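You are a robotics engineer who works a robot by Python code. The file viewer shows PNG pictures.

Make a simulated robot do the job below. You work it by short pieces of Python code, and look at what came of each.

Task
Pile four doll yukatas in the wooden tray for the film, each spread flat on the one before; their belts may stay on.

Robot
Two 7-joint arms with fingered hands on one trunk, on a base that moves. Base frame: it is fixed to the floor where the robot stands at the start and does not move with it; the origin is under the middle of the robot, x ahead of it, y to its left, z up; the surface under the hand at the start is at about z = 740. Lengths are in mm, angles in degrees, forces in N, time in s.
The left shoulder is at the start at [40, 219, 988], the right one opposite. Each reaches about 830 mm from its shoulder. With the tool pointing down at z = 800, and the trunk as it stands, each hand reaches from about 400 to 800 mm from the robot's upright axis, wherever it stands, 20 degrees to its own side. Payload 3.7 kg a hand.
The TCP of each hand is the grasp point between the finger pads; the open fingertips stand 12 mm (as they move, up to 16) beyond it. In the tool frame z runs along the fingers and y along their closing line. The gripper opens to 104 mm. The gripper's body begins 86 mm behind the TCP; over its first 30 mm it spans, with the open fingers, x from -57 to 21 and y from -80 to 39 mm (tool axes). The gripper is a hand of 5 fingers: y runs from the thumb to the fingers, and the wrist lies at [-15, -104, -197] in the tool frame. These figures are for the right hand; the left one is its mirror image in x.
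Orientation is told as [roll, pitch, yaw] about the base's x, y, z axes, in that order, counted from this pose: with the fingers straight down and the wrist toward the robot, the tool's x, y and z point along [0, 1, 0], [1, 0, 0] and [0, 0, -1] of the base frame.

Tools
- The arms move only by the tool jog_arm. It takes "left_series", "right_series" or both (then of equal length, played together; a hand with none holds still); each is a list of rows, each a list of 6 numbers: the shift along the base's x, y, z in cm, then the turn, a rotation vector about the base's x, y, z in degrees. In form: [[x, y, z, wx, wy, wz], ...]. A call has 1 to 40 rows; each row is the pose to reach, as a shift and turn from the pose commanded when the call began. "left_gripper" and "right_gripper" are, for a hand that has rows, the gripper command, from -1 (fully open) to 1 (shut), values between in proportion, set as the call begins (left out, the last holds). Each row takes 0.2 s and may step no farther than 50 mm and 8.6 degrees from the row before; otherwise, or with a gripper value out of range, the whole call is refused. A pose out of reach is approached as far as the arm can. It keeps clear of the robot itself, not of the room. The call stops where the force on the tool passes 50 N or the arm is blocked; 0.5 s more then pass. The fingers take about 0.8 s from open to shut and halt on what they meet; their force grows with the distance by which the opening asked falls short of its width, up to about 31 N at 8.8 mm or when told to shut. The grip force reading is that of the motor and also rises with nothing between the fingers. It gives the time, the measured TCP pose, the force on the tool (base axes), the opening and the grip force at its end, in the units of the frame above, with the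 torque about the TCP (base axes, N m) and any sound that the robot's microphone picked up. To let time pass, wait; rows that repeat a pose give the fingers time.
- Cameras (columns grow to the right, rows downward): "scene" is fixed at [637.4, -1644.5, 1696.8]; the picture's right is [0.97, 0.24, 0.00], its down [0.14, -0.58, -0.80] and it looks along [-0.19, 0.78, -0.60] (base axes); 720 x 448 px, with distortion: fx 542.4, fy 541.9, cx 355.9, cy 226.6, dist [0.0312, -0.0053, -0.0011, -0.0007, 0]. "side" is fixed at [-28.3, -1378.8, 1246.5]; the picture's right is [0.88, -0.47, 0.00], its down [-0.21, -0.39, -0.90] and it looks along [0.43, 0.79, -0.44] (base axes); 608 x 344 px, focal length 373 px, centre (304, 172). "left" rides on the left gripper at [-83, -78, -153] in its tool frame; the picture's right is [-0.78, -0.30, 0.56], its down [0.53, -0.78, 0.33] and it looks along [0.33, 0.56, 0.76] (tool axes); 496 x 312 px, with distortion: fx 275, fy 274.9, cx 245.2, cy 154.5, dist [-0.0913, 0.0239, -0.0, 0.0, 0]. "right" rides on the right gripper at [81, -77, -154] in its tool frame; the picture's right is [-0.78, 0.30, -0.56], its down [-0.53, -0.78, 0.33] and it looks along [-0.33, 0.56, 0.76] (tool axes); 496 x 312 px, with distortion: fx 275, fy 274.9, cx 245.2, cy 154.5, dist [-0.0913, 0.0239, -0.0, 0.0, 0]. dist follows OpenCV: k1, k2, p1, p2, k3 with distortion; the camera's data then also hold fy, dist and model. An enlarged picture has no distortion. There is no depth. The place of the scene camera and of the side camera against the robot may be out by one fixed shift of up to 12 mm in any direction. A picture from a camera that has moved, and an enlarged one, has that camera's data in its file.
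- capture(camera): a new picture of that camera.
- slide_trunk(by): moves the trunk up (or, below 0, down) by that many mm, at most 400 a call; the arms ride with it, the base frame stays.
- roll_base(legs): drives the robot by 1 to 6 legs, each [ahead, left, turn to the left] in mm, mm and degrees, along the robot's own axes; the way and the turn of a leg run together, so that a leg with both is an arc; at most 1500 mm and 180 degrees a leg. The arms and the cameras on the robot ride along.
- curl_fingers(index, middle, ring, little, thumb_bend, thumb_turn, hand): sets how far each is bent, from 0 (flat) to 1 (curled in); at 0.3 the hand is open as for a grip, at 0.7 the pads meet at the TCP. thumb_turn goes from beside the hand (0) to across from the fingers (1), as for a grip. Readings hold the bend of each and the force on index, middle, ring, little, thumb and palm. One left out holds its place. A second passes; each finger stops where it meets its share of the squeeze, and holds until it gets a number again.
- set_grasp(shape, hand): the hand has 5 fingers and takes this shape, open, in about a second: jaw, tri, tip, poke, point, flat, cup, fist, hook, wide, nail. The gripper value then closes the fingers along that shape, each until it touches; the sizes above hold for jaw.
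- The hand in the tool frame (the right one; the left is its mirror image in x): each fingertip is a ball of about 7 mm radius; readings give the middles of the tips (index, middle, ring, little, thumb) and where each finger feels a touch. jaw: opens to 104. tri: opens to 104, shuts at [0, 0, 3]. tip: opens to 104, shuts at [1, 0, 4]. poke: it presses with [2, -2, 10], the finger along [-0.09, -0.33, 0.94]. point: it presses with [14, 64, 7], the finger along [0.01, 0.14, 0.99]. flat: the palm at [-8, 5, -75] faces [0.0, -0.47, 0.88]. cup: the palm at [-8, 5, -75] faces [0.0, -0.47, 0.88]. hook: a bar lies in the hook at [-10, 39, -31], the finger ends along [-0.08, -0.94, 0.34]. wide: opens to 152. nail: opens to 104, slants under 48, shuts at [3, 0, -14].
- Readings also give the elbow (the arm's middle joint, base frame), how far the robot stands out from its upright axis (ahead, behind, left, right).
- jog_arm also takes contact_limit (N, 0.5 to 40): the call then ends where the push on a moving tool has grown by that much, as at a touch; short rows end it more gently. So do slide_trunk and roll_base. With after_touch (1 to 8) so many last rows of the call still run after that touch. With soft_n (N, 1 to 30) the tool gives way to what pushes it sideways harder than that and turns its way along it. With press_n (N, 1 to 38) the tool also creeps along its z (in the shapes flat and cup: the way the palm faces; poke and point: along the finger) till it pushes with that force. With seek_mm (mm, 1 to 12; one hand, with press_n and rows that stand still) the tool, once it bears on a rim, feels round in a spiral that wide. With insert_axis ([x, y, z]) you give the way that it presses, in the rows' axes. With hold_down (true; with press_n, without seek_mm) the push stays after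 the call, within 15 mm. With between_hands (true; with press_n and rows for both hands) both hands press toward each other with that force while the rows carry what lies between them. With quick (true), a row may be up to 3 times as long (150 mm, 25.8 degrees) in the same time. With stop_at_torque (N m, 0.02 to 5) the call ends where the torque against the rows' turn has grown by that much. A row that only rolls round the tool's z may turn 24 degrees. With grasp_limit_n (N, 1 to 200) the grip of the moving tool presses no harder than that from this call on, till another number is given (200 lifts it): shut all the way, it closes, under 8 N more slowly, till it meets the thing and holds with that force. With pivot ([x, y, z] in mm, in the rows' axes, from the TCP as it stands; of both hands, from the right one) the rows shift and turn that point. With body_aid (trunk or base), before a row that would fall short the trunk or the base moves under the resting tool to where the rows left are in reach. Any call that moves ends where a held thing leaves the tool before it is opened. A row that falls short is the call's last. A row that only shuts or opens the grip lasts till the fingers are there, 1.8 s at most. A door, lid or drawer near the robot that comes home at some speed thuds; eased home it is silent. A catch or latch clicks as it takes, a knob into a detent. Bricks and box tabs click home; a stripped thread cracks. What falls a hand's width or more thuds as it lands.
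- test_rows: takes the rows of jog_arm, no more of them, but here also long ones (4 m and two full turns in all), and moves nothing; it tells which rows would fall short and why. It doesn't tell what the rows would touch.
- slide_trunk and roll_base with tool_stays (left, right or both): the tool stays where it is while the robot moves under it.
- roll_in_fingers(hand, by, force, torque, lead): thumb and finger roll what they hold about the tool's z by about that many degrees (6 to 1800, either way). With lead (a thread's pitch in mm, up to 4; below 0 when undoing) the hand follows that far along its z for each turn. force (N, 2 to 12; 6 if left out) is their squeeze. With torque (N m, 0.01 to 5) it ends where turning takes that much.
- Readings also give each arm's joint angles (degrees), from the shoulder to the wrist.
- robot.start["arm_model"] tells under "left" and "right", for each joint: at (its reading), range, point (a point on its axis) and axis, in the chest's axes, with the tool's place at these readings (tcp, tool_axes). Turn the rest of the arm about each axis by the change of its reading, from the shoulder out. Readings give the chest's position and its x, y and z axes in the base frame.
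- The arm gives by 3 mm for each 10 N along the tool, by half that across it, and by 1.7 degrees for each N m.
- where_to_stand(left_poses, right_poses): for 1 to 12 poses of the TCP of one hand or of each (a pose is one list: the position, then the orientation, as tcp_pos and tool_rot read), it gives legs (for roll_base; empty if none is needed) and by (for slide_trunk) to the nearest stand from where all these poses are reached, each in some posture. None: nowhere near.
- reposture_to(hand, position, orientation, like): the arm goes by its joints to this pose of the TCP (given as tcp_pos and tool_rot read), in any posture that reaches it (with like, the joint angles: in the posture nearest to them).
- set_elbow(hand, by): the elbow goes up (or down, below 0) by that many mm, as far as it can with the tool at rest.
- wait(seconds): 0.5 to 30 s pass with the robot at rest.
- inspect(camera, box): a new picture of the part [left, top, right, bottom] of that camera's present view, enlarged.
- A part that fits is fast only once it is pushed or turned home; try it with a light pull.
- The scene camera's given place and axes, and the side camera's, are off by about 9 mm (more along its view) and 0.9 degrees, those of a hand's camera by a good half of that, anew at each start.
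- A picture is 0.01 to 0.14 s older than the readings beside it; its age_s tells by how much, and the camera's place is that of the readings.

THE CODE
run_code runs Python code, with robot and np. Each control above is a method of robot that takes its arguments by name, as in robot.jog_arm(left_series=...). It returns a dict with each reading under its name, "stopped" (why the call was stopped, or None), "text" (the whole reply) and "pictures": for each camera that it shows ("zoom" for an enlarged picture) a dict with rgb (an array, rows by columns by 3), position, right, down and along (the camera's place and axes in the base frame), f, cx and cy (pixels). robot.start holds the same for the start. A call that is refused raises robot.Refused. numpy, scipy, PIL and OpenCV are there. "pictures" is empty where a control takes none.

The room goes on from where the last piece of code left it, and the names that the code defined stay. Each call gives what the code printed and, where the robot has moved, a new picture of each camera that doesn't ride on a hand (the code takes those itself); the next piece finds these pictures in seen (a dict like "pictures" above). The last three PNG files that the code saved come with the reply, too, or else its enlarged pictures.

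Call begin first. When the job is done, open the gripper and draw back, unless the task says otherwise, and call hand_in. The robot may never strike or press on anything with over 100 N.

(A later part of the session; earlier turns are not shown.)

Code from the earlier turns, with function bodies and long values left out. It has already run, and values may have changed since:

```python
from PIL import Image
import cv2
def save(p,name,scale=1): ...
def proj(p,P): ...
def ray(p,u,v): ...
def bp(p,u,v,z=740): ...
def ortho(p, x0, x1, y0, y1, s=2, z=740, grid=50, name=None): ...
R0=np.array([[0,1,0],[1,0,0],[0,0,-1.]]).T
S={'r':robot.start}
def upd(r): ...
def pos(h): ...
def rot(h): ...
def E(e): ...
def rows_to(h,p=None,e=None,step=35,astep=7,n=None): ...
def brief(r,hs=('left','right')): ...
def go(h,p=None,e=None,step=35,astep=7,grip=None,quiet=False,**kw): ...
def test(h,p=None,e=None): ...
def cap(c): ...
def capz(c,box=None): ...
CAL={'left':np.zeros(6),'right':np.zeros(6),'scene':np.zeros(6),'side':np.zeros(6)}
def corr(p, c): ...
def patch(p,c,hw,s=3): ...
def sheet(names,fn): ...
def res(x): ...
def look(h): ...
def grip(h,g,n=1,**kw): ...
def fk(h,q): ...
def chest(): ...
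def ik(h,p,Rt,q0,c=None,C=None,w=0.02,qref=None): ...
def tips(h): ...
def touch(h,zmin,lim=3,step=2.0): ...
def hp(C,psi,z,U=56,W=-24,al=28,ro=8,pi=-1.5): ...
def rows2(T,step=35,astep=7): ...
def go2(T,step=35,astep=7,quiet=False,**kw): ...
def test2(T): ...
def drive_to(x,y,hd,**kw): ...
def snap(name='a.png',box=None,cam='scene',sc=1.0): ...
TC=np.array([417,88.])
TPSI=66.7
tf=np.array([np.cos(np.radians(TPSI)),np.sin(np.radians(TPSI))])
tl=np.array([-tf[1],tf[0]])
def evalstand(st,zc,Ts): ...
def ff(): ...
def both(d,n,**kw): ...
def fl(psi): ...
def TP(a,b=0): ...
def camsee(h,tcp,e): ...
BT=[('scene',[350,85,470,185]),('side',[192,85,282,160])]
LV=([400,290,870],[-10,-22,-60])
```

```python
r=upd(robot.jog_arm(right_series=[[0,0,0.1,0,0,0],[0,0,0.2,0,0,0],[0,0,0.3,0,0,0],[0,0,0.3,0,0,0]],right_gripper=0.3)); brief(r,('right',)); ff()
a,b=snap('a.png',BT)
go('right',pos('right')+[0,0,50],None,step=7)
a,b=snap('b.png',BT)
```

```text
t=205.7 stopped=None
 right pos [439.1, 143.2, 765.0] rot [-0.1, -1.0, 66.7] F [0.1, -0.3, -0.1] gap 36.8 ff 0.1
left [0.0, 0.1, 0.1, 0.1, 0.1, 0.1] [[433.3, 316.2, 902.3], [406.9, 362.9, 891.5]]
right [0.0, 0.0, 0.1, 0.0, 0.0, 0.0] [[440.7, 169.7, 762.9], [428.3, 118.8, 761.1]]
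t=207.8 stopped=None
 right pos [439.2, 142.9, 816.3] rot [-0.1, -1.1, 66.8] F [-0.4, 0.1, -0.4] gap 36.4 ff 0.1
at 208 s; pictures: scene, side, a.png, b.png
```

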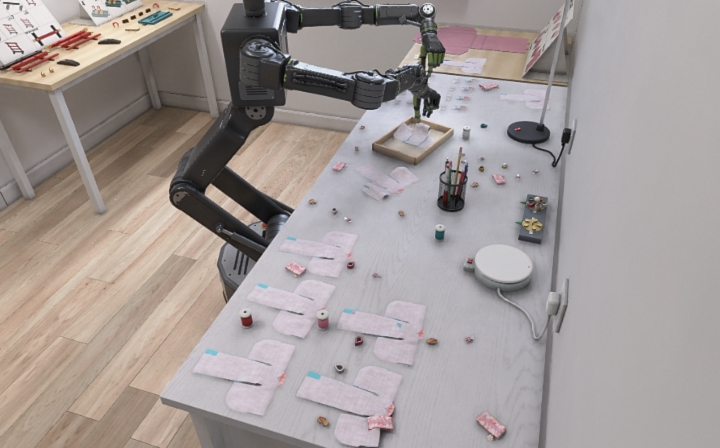

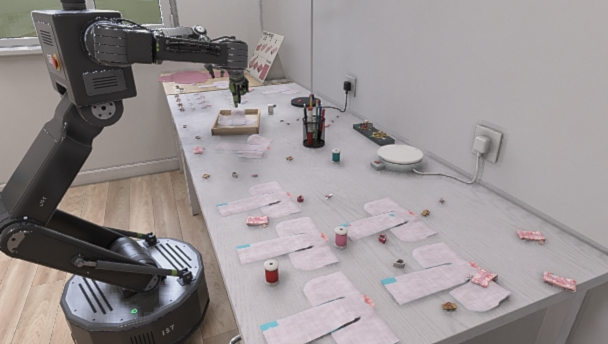

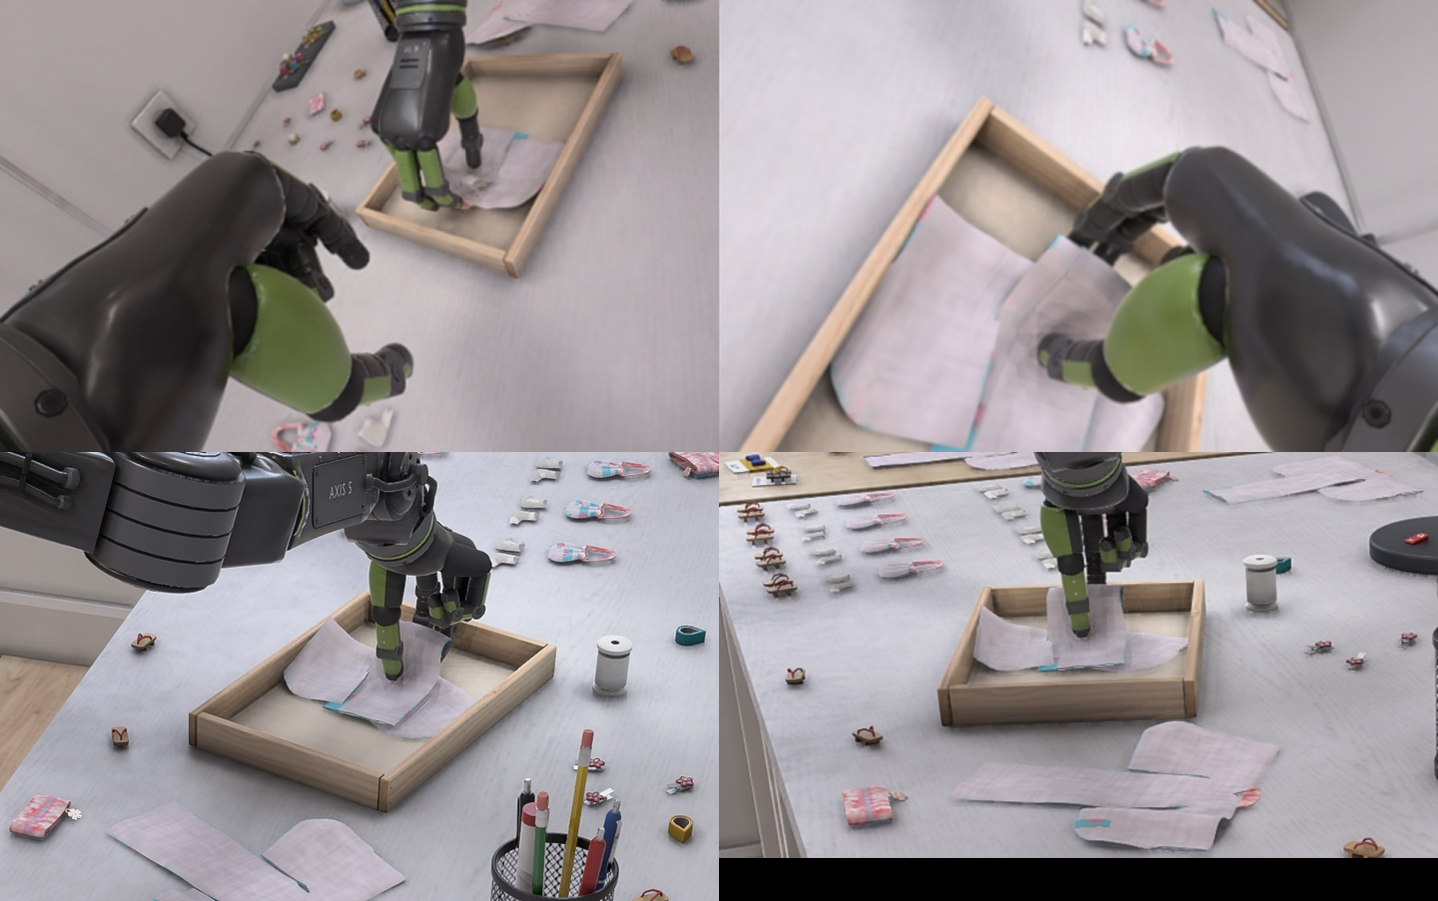

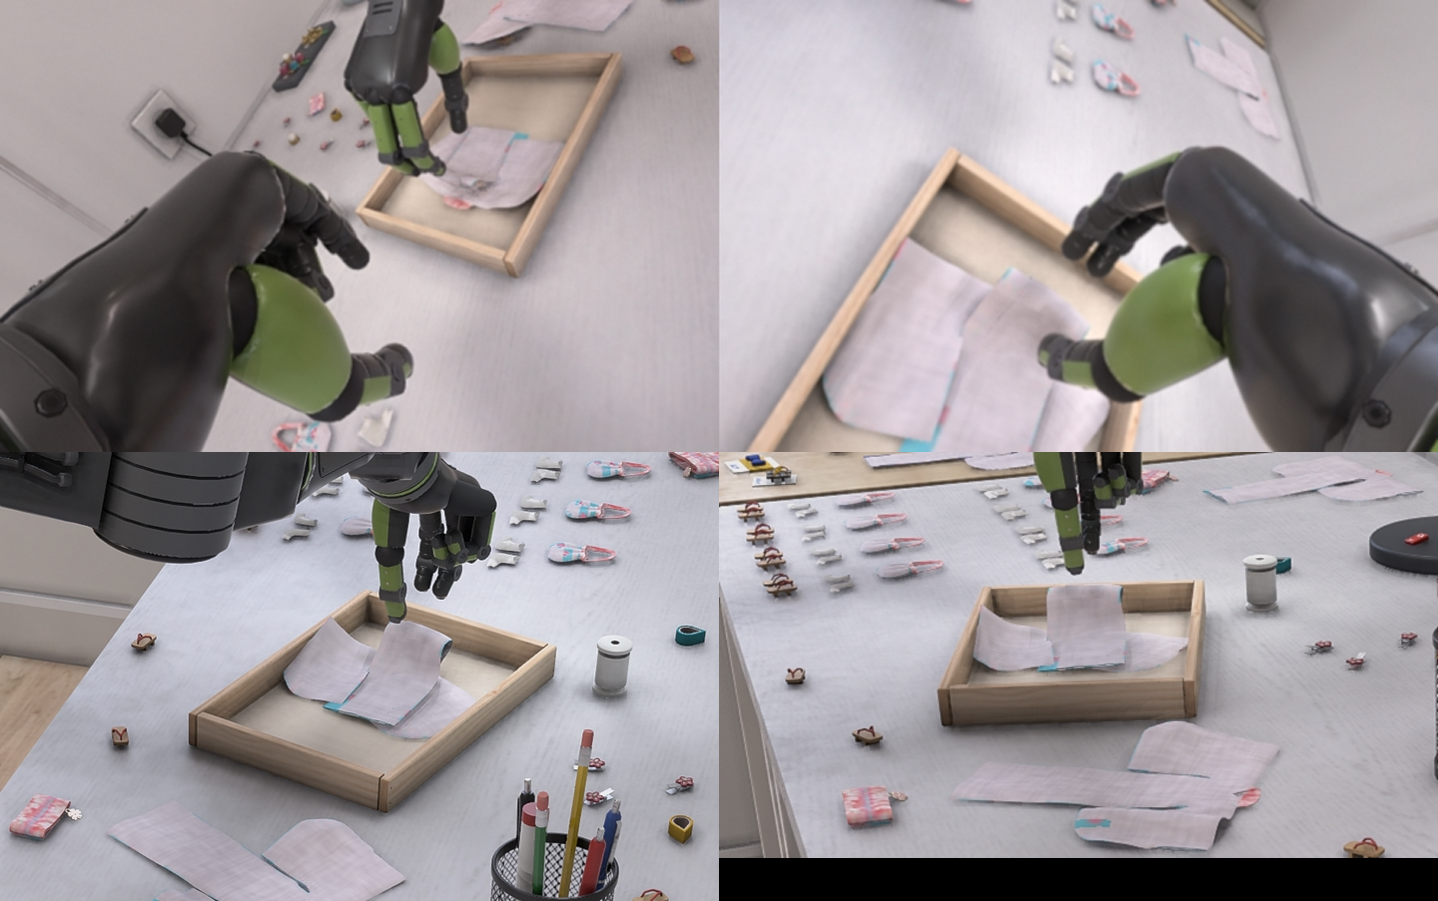

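```python
def tortho(p,z=750,s=2.6,A=135,B=100,grid=20):
    aa=np.arange(A,-A,-1/s); bb=np.arange(B,-B,-1/s); Bm,Am=np.meshgrid(bb,aa)
    XY=TC+Am[...,None]*tf+Bm[...,None]*tl
    uv=proj(p,np.concatenate([XY,np.full(Am.shape+(1,),z)],-1)).astype(np.float32)
    im=cv2.remap(np.asarray(p['rgb']).astype(np.uint8),uv[...,0],uv[...,1],cv2.INTER_CUBIC)
    if grid:
        ov=im.copy()
        for x in range(-120,121,grid):
            r=int(round((A-x)*s)); cv2.line(ov,(0,r),(im.shape[1],r),(0,120,255),1)
        for y in range(-80,81,grid):
            c=int(round((B-y)*s)); cv2.line(ov,(c,0),(c,im.shape[0]),(0,120,255),1)
        im=cv2.addWeighted(im,0.82,ov,0.18,0)
        for x in range(-120,121,grid): cv2.putText(im,str(x),(2,int((A-x)*s)+4),0,0.4,(0,0,200),1)
        for y in range(-80,81,grid): cv2.putText(im,str(y),(int((B-y)*s)-8,10),0,0.4,(0,0,200),1)
    return im
def zoomcam(h,box):
    z=robot.inspect(camera=h,box=box)['pictures']['zoom']; return corr(z,CAL[h])
RV=([*TP(10,-100),900],[0,8,TPSI-5])
go('right',*RV,step=25)
b=look('right'); a=look('left')
Image.fromarray(np.hstack([tortho(b),tortho(a)])).save('a.png')
snap('b.png',BT);
```

```text
t=209.5 stopped=None
 right pos [510.3, 57.0, 899.6] rot [0.0, 7.8, 61.4] F [-0.5, -0.2, 0.3] gap 36.4 ff 0.1
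at 209 s; pictures: scene, side, a.png, b.png
```

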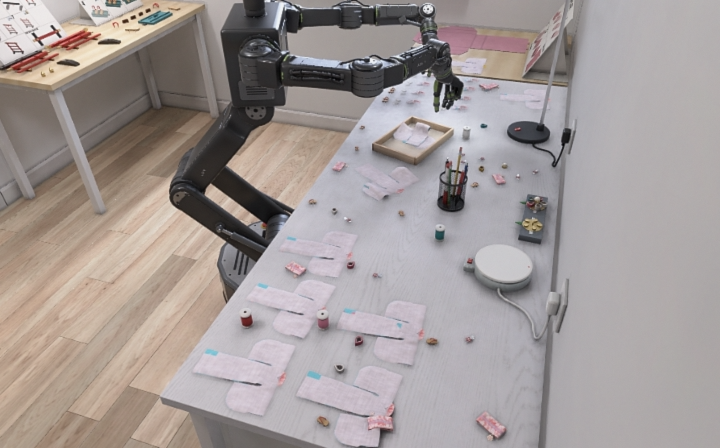

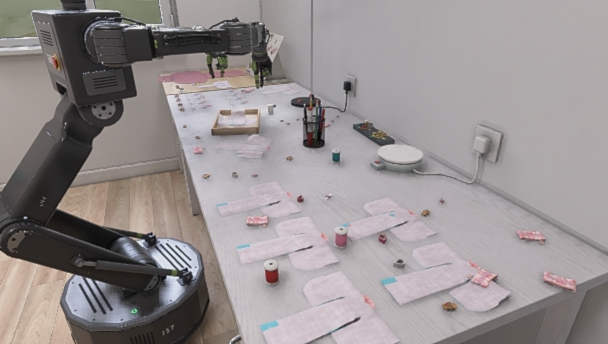

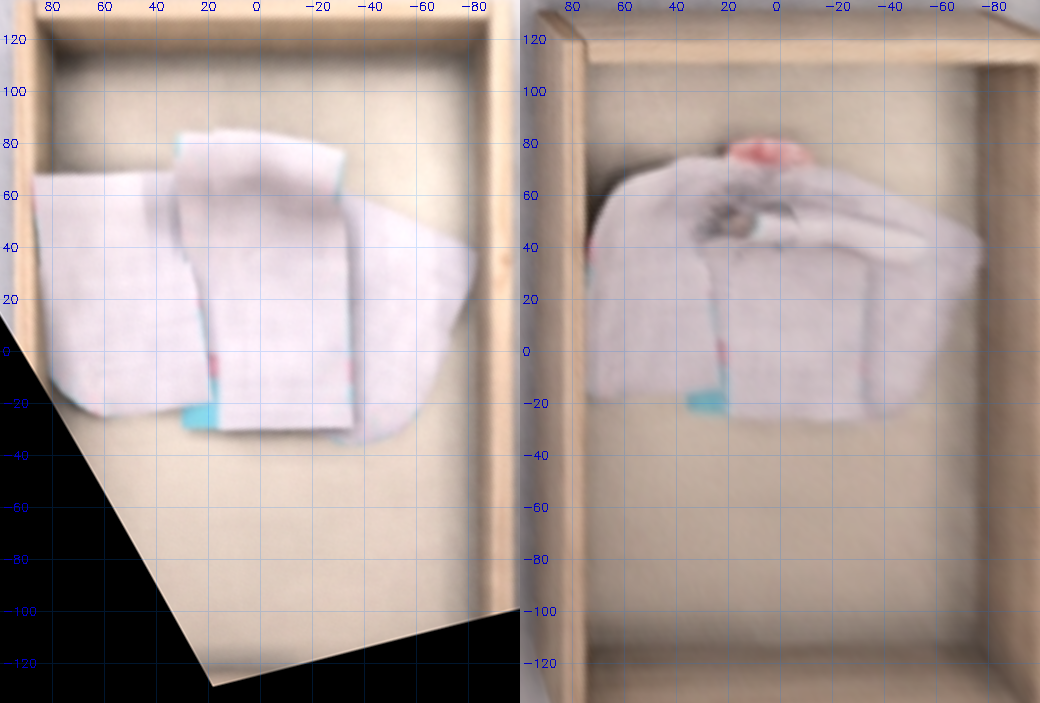

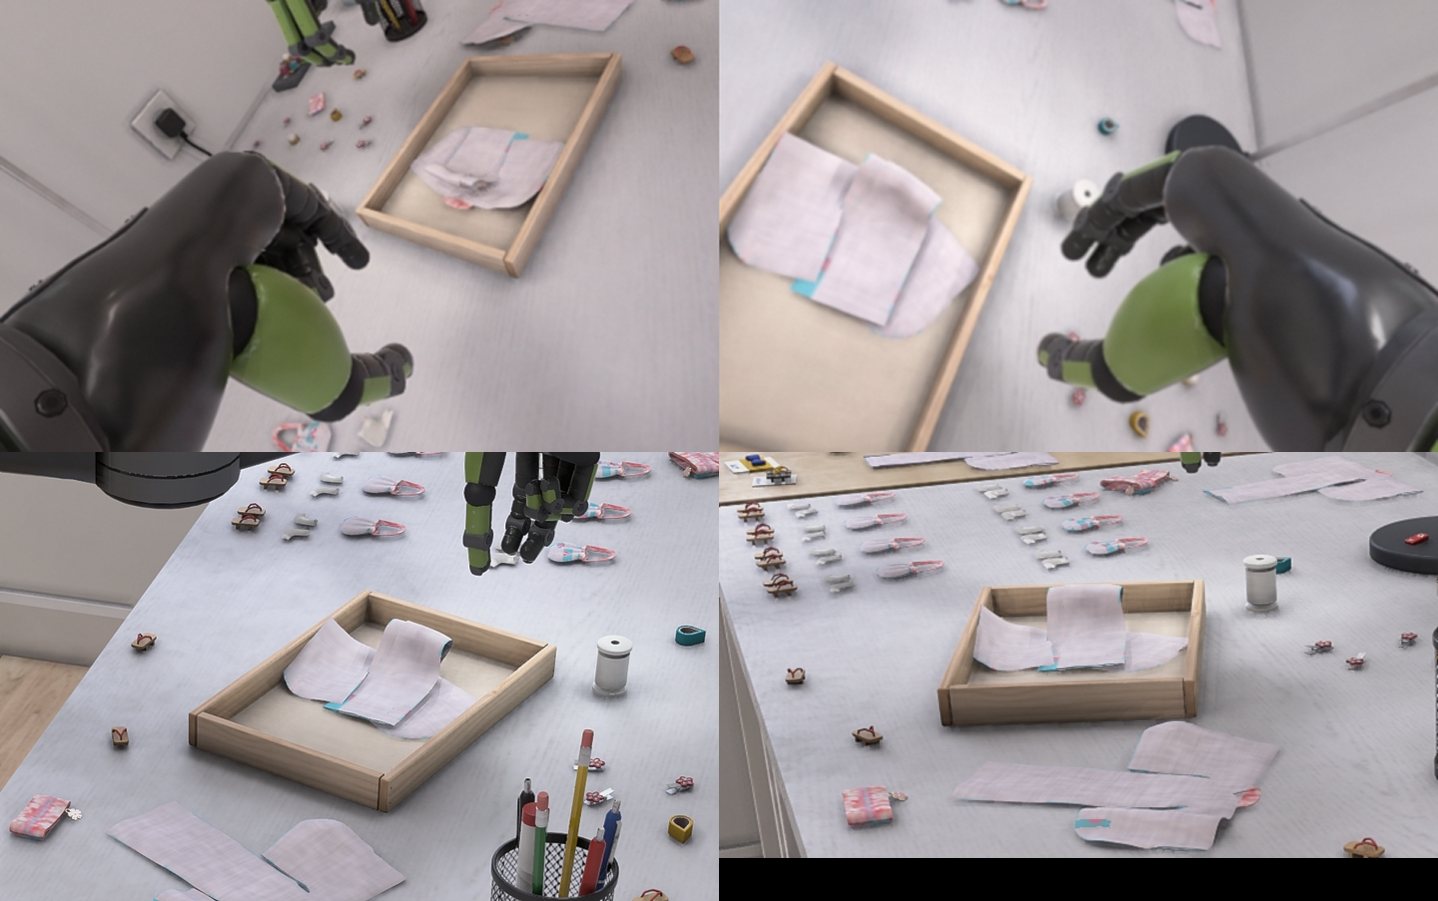

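```python
def tcoord(P): 
    P=np.asarray(P); d=P[...,:2]-TC; return np.round(np.stack([d@tf,d@tl,P[...,2]],-1),1)
r=upd(robot.set_grasp(shape='poke',hand='right')); print(r['right_fingertips'],r['right_bend'])
def tip_to(h,P,e,idx=0,**kw):
    off=np.array(S['r'][h+'_fingertips'][idx]); M=E(e).as_matrix()@R0
    return go(h,np.array(P)-M@off,e,**kw)
EP=[0,5,TPSI]
tip_to('right',[*TP(-17,8),820],EP,step=25)
tip_to('right',[*TP(-17,8),772],EP,step=10)
print(tcoord(tips('right')))
snap('a.png',BT);
```

```text
[[1.6, 3.1, 4.2], [-9.0, -3.0, -44.5], [-24.6, -7.0, -51.9], [-40.1, -9.4, -55.8], [11.8, -1.0, -38.2]] [0.69, 0.91, 0.93, 0.93, 1.0, 0.91]
t=212.7 stopped=None
 right pos [404.6, 71.1, 825.9] rot [0.3, 5.4, 66.8] F [-0.2, -0.2, -0.1] gap 0.0 ff 0.1
t=214.4 stopped=None
 right pos [405.0, 75.7, 774.9] rot [-0.1, 5.1, 66.9] F [-0.1, -0.2, -0.2] gap 0.0 ff 0.1
[[-15.3   8.6 772. ]
 [-16.2  -2.4 821.8]
 [-18.6 -18.8 830.4]
 [-20.  -30.7 837.5]
 [-15.6  11.8 815.8]]
at 214 s; pictures: scene, side, a.png
```

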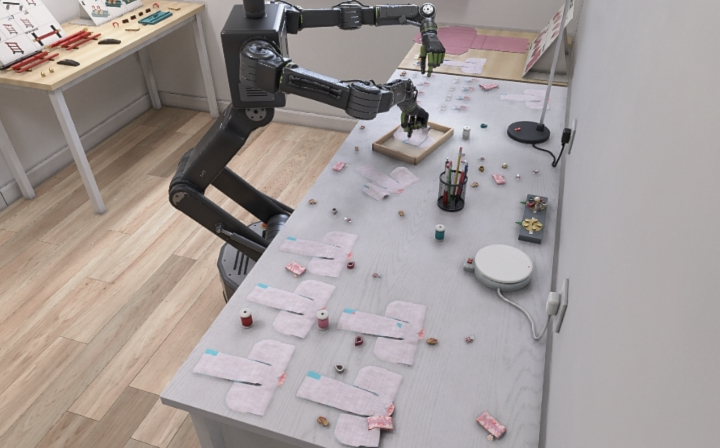

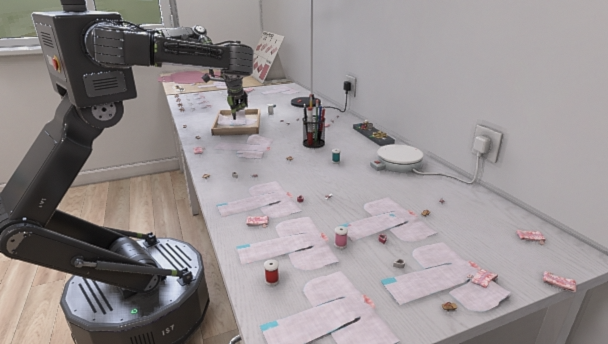

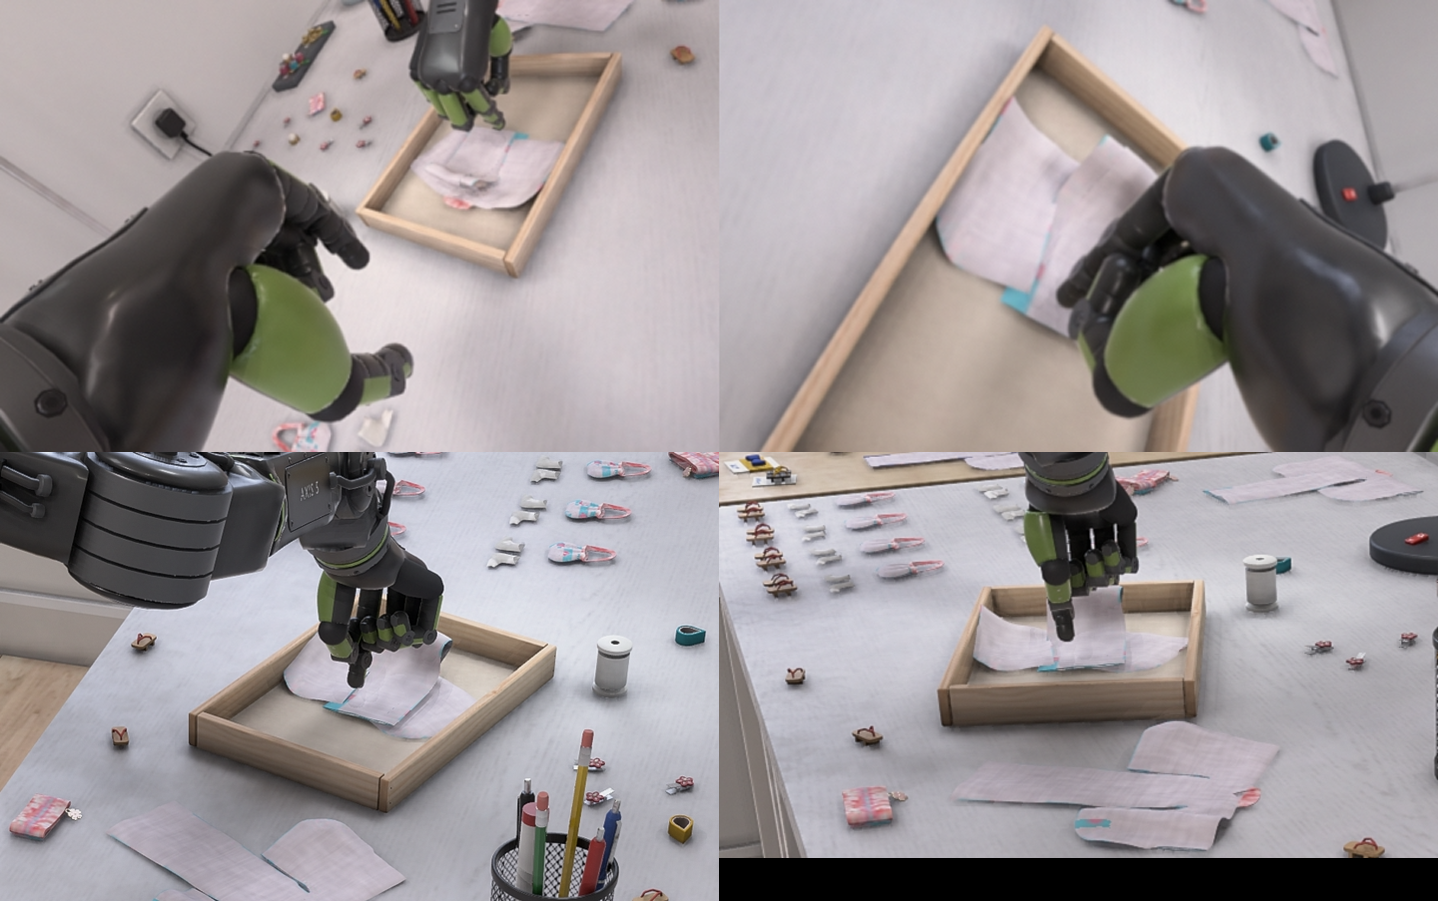

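```python
tip_to('right',[*TP(-18,9),763],EP,step=5)
r=touch('right',752,lim=1.5,step=1.2); print(tcoord(tips('right'))[0])
def drag(h,da,db,press=1.5,step=4,**kw):
    d=da*tf+db*tl; n=int(np.ceil(np.linalg.norm(d)/step))
    rows=[[0]*6]*2+[[d[0]*i/n/10,d[1]*i/n/10,0,0,0,0] for i in range(1,n+1)]
    r=upd(robot.jog_arm(**{h+'_series':rows},press_n=press,**kw)); brief(r,(h,)); print(tcoord(tips(h))[[0,4]].tolist()); return r
drag('right',-40,0)
snap('a.png',BT);
```

```text
t=215.3 stopped=None
 right pos [404.0, 71.4, 766.5] rot [-0.1, 4.8, 66.4] F [0.0, 0.9, -0.5] gap 0.0 ff 0.1
t=217.9 stopped=stopped in row 11 (right hand): the force on the tool changed by as much as was asked; the commanded pose now lies on the row's line, as far along as the tool got
 right pos [404.8, 72.9, 757.0] rot [-0.1, 4.8, 66.4] F [0.0, 0.3, 1.3] gap 0.0 ff 0.1
[0.1, 0.1, 0.0, 0.0, 0.0, 0.0] [[402.4, 74.0, 755.0], [399.7, 75.4, 797.9]]
[-18.6   7.8 755. ]
t=220.8 stopped=None
 right pos [387.8, 35.2, 758.2] rot [-0.1, 4.8, 66.4] F [0.3, 0.6, -0.1] gap 0.0 ff 0.1
[[-59.3, 7.7, 754.9], [-59.8, 11.6, 799.1]]
at 221 s; pictures: scene, side, a.png
```

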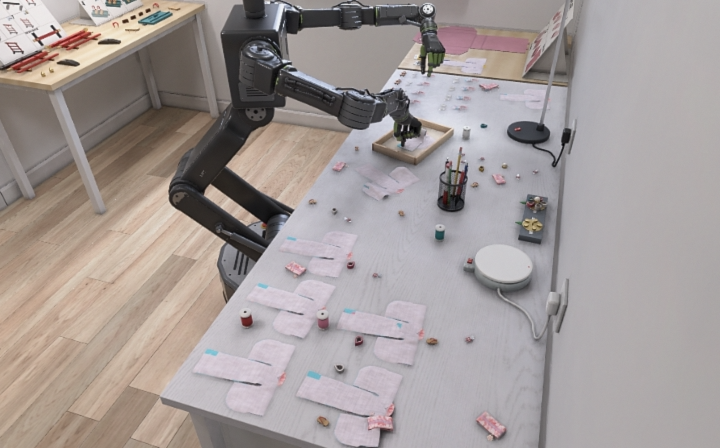

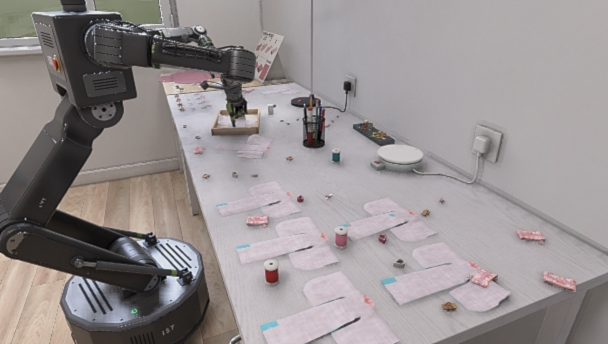

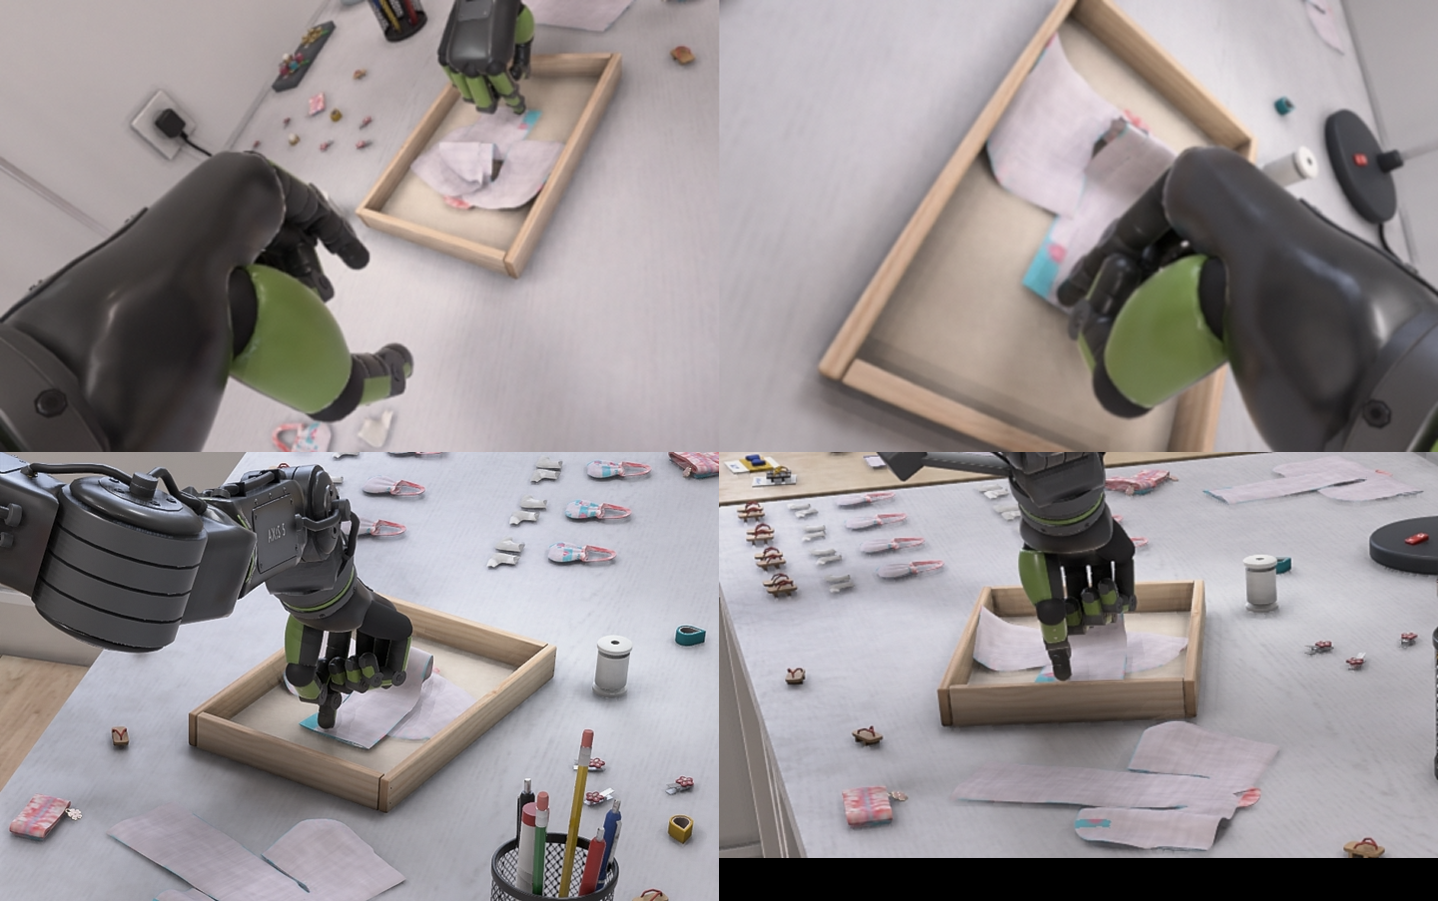

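```python
drag('right',-42,2)
go('right',pos('right')+[0,0,45],None,step=10)
RV=([*TP(-5,-100),900],[0,10,TPSI-5])
def overview(n1='a.png',n2='b.png',z=750):
    go('right',*RV,step=25,quiet=True)
    a,b=snap(n2,BT)
    Image.fromarray(np.hstack([tortho(b,z),tortho(a,z)])).save(n1)
overview()
```

```text
t=223.7 stopped=None
 right pos [369.4, -2.9, 756.6] rot [-0.1, 4.7, 66.4] F [0.1, 0.8, 3.5] gap 0.0 ff 0.0
[[-101.6, 9.6, 753.3], [-102.1, 13.4, 797.5]]
t=225.1 stopped=None
 right pos [369.2, -2.2, 800.2] rot [-0.1, 4.8, 66.4] F [0.1, 0.9, 0.8] gap 0.0 ff 0.1
at 227 s; pictures: scene, side, b.png, a.png
```

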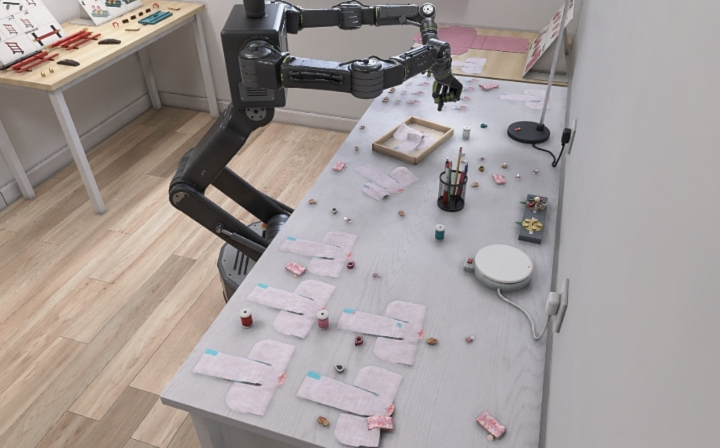

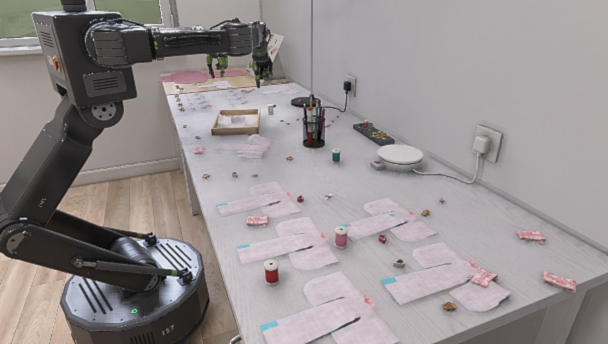

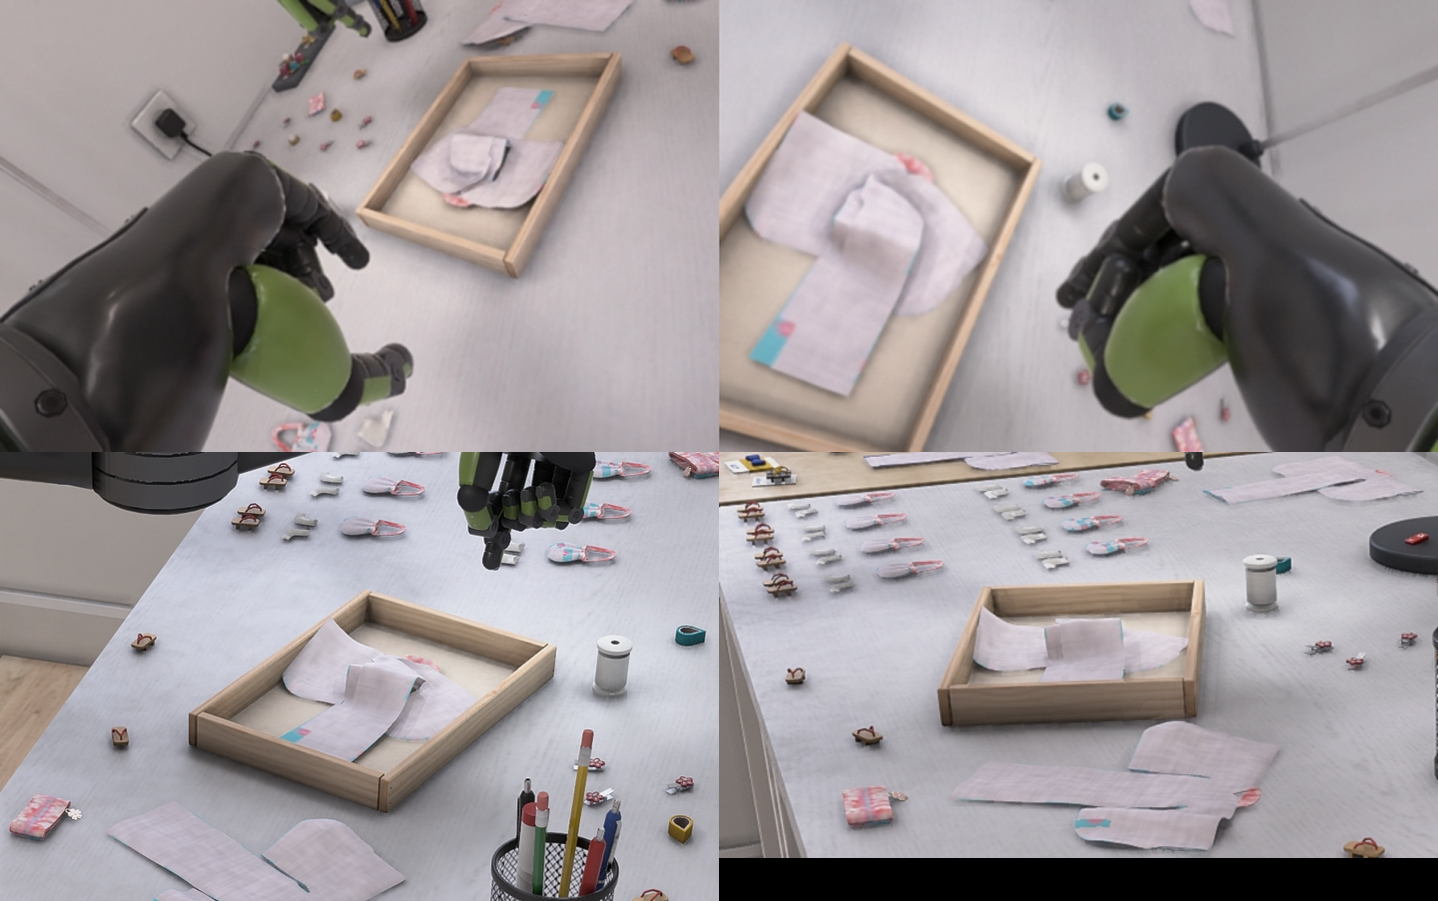

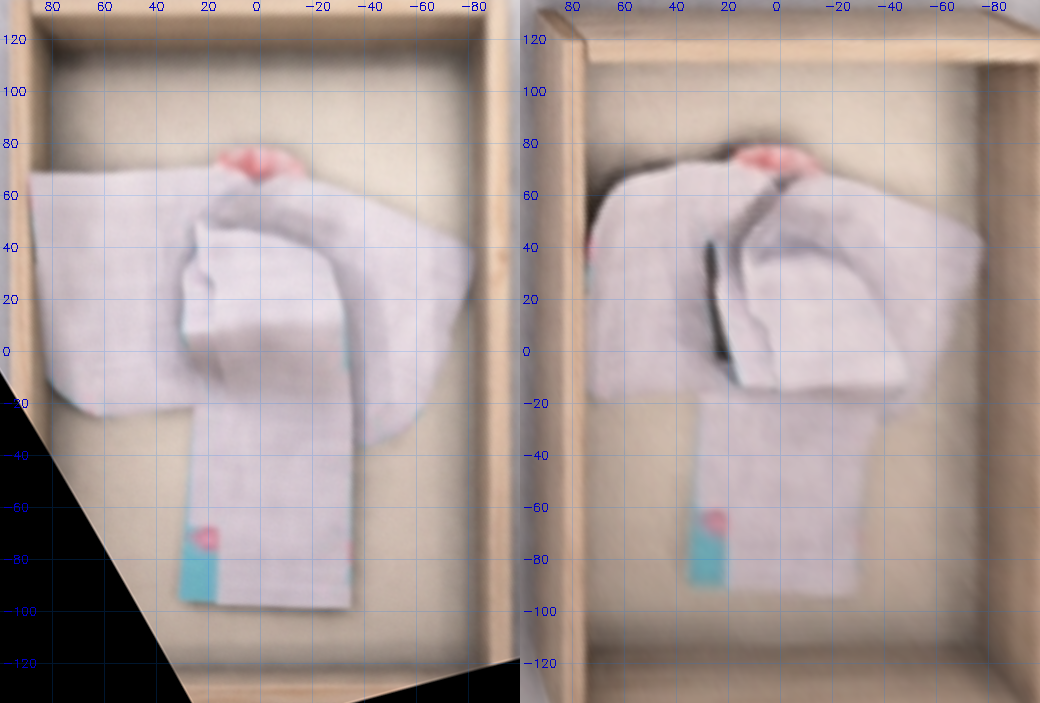

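```python
def zoom_at(h,P,half=60):
    p=cap(h); uv=proj(corr(p,CAL[h]),np.array(P,float)); W,H=496,312
    hw=half; hh=half*H/W
    u=np.clip(uv[0],hw,W-hw); v=np.clip(uv[1],hh,H-hh)
    return robot.inspect(camera=h,box=[int(u-hw),int(v-hh),int(u+hw),int(v+hh)])['pictures']['zoom']
z1=zoom_at('left',[*TP(20,0),755],75); z2=zoom_at('right',[*TP(20,0),755],100)
z3=robot.inspect(camera='scene',box=[375,112,455,162])['pictures']['zoom']; z4=robot.inspect(camera='side',box=[207,103,267,138])['pictures']['zoom']
def grid4(zs,name,w=720,h=450):
    ims=[cv2.resize(np.asarray(z['rgb'] if isinstance(z,dict) else z).astype(np.uint8),(w,h),interpolation=cv2.INTER_CUBIC) for z in zs]
    while len(ims)%2: ims.append(ims[0]*0)
    Image.fromarray(np.vstack([np.hstack(ims[i:i+2]) for i in range(0,len(ims),2)])).save(name)
grid4([z1,z2,z3,z4],'a.png')
```

```text
at 227 s; pictures: a.png
```

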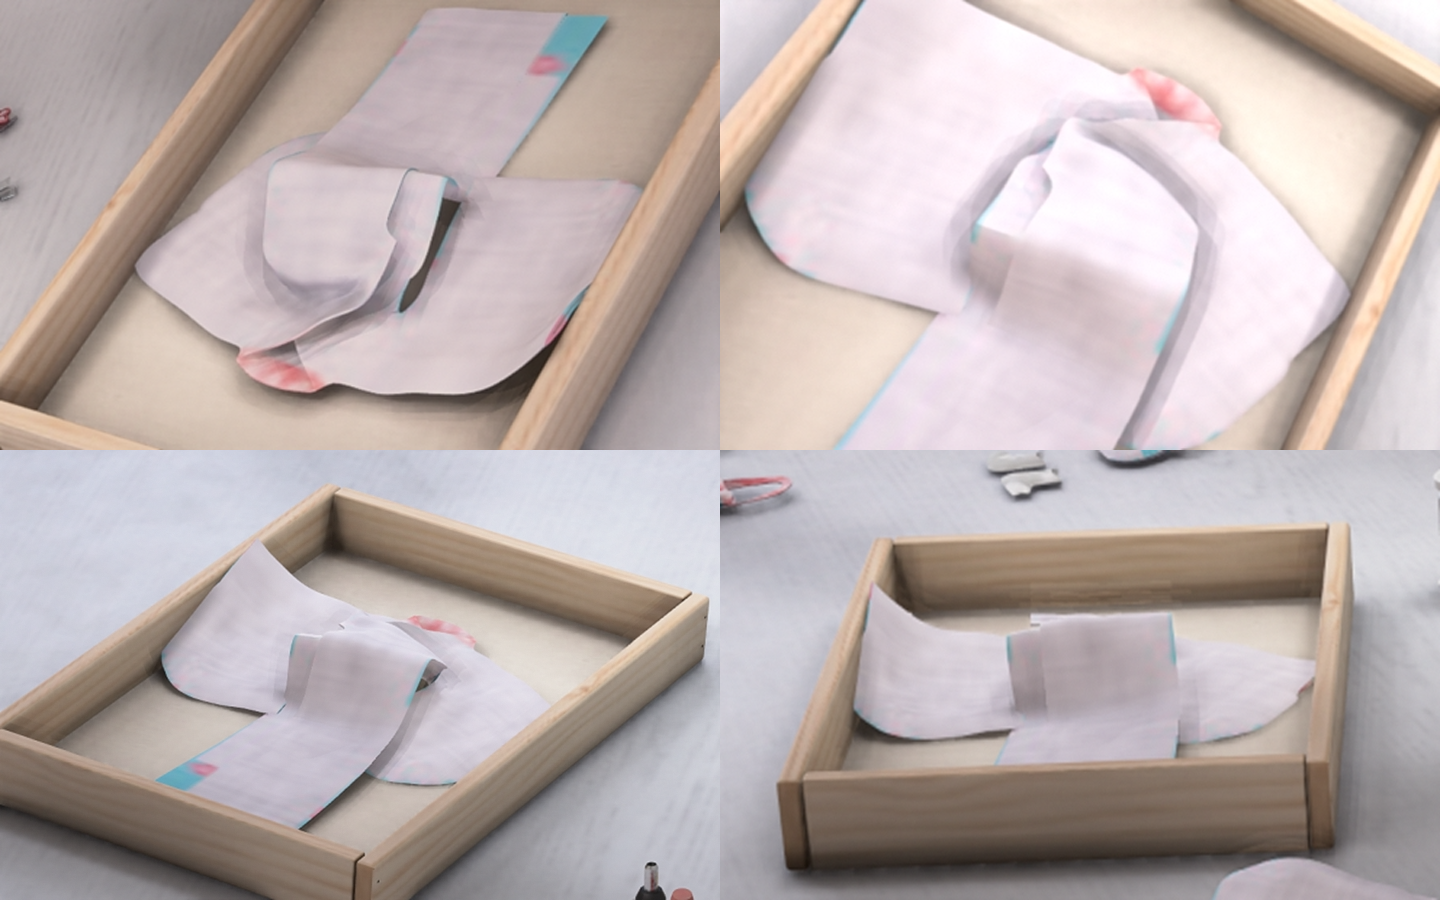

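```python
def finger_on(h,a,b,e,z0=766,zmin=750):
    tip_to(h,[*TP(a,b),max(810,z0+35)],e,step=25,quiet=True)
    tip_to(h,[*TP(a,b),z0],e,step=8,quiet=True)
    off=pos(h)[2]-tips(h)[0][2]
    r=touch(h,zmin+off,lim=1.5,step=1.2); print('on',tcoord(tips(h))[0])
def up(h,dz=45): go(h,pos(h)+[0,0,dz],None,step=10,quiet=True)
EP=[0,0,TPSI]
finger_on('right',36,-52,EP)
drag('right',40,-5)
snap('c.png',BT)
up('right')
def closeup(name):
    z1=zoom_at('left',[*TP(10,0),755],90); z2=zoom_at('right',[*TP(0,0),755],150)
    z3=robot.inspect(camera='scene',box=[370,112,460,168])['pictures']['zoom']; z4=robot.inspect(camera='side',box=[207,103,267,138])['pictures']['zoom']
    grid4([z1,z2,z3,z4],name); return corr(z1,CAL['left']),corr(z2,CAL['right'])
def overview(n1='a.png',n2='b.png',z=750):
    go('right',*RV,step=25,quiet=True)
    a,b=closeup(n2)
    Image.fromarray(np.hstack([tortho(b,z),tortho(a,z)])).save(n1)
overview()
```

```text
t=233.7 stopped=stopped in row 13 (right hand): the force on the tool changed by as much as was asked; the commanded pose now lies on the row's line, as far along as the tool got
 right pos [480.7, 100.4, 755.9] rot [0.1, 0.0, 67.0] F [0.8, -0.2, 0.9] gap 0.0 ff 0.0
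[0.1, 0.0, 0.0, 0.0, 0.0, 0.0] [[476.9, 99.3, 753.4], [474.4, 99.6, 796.7]]
on [ 34.1 -50.5 753.4]
t=236.8 stopped=None
 right pos [502.8, 135.2, 756.0] rot [0.2, -0.1, 66.9] F [-0.2, -0.9, 5.2] gap 0.0 ff 0.1
[[79.7, -57.9, 752.2], [74.0, -54.7, 796.8]]
at 240 s; pictures: scene, side, c.png, b.png, a.png
```

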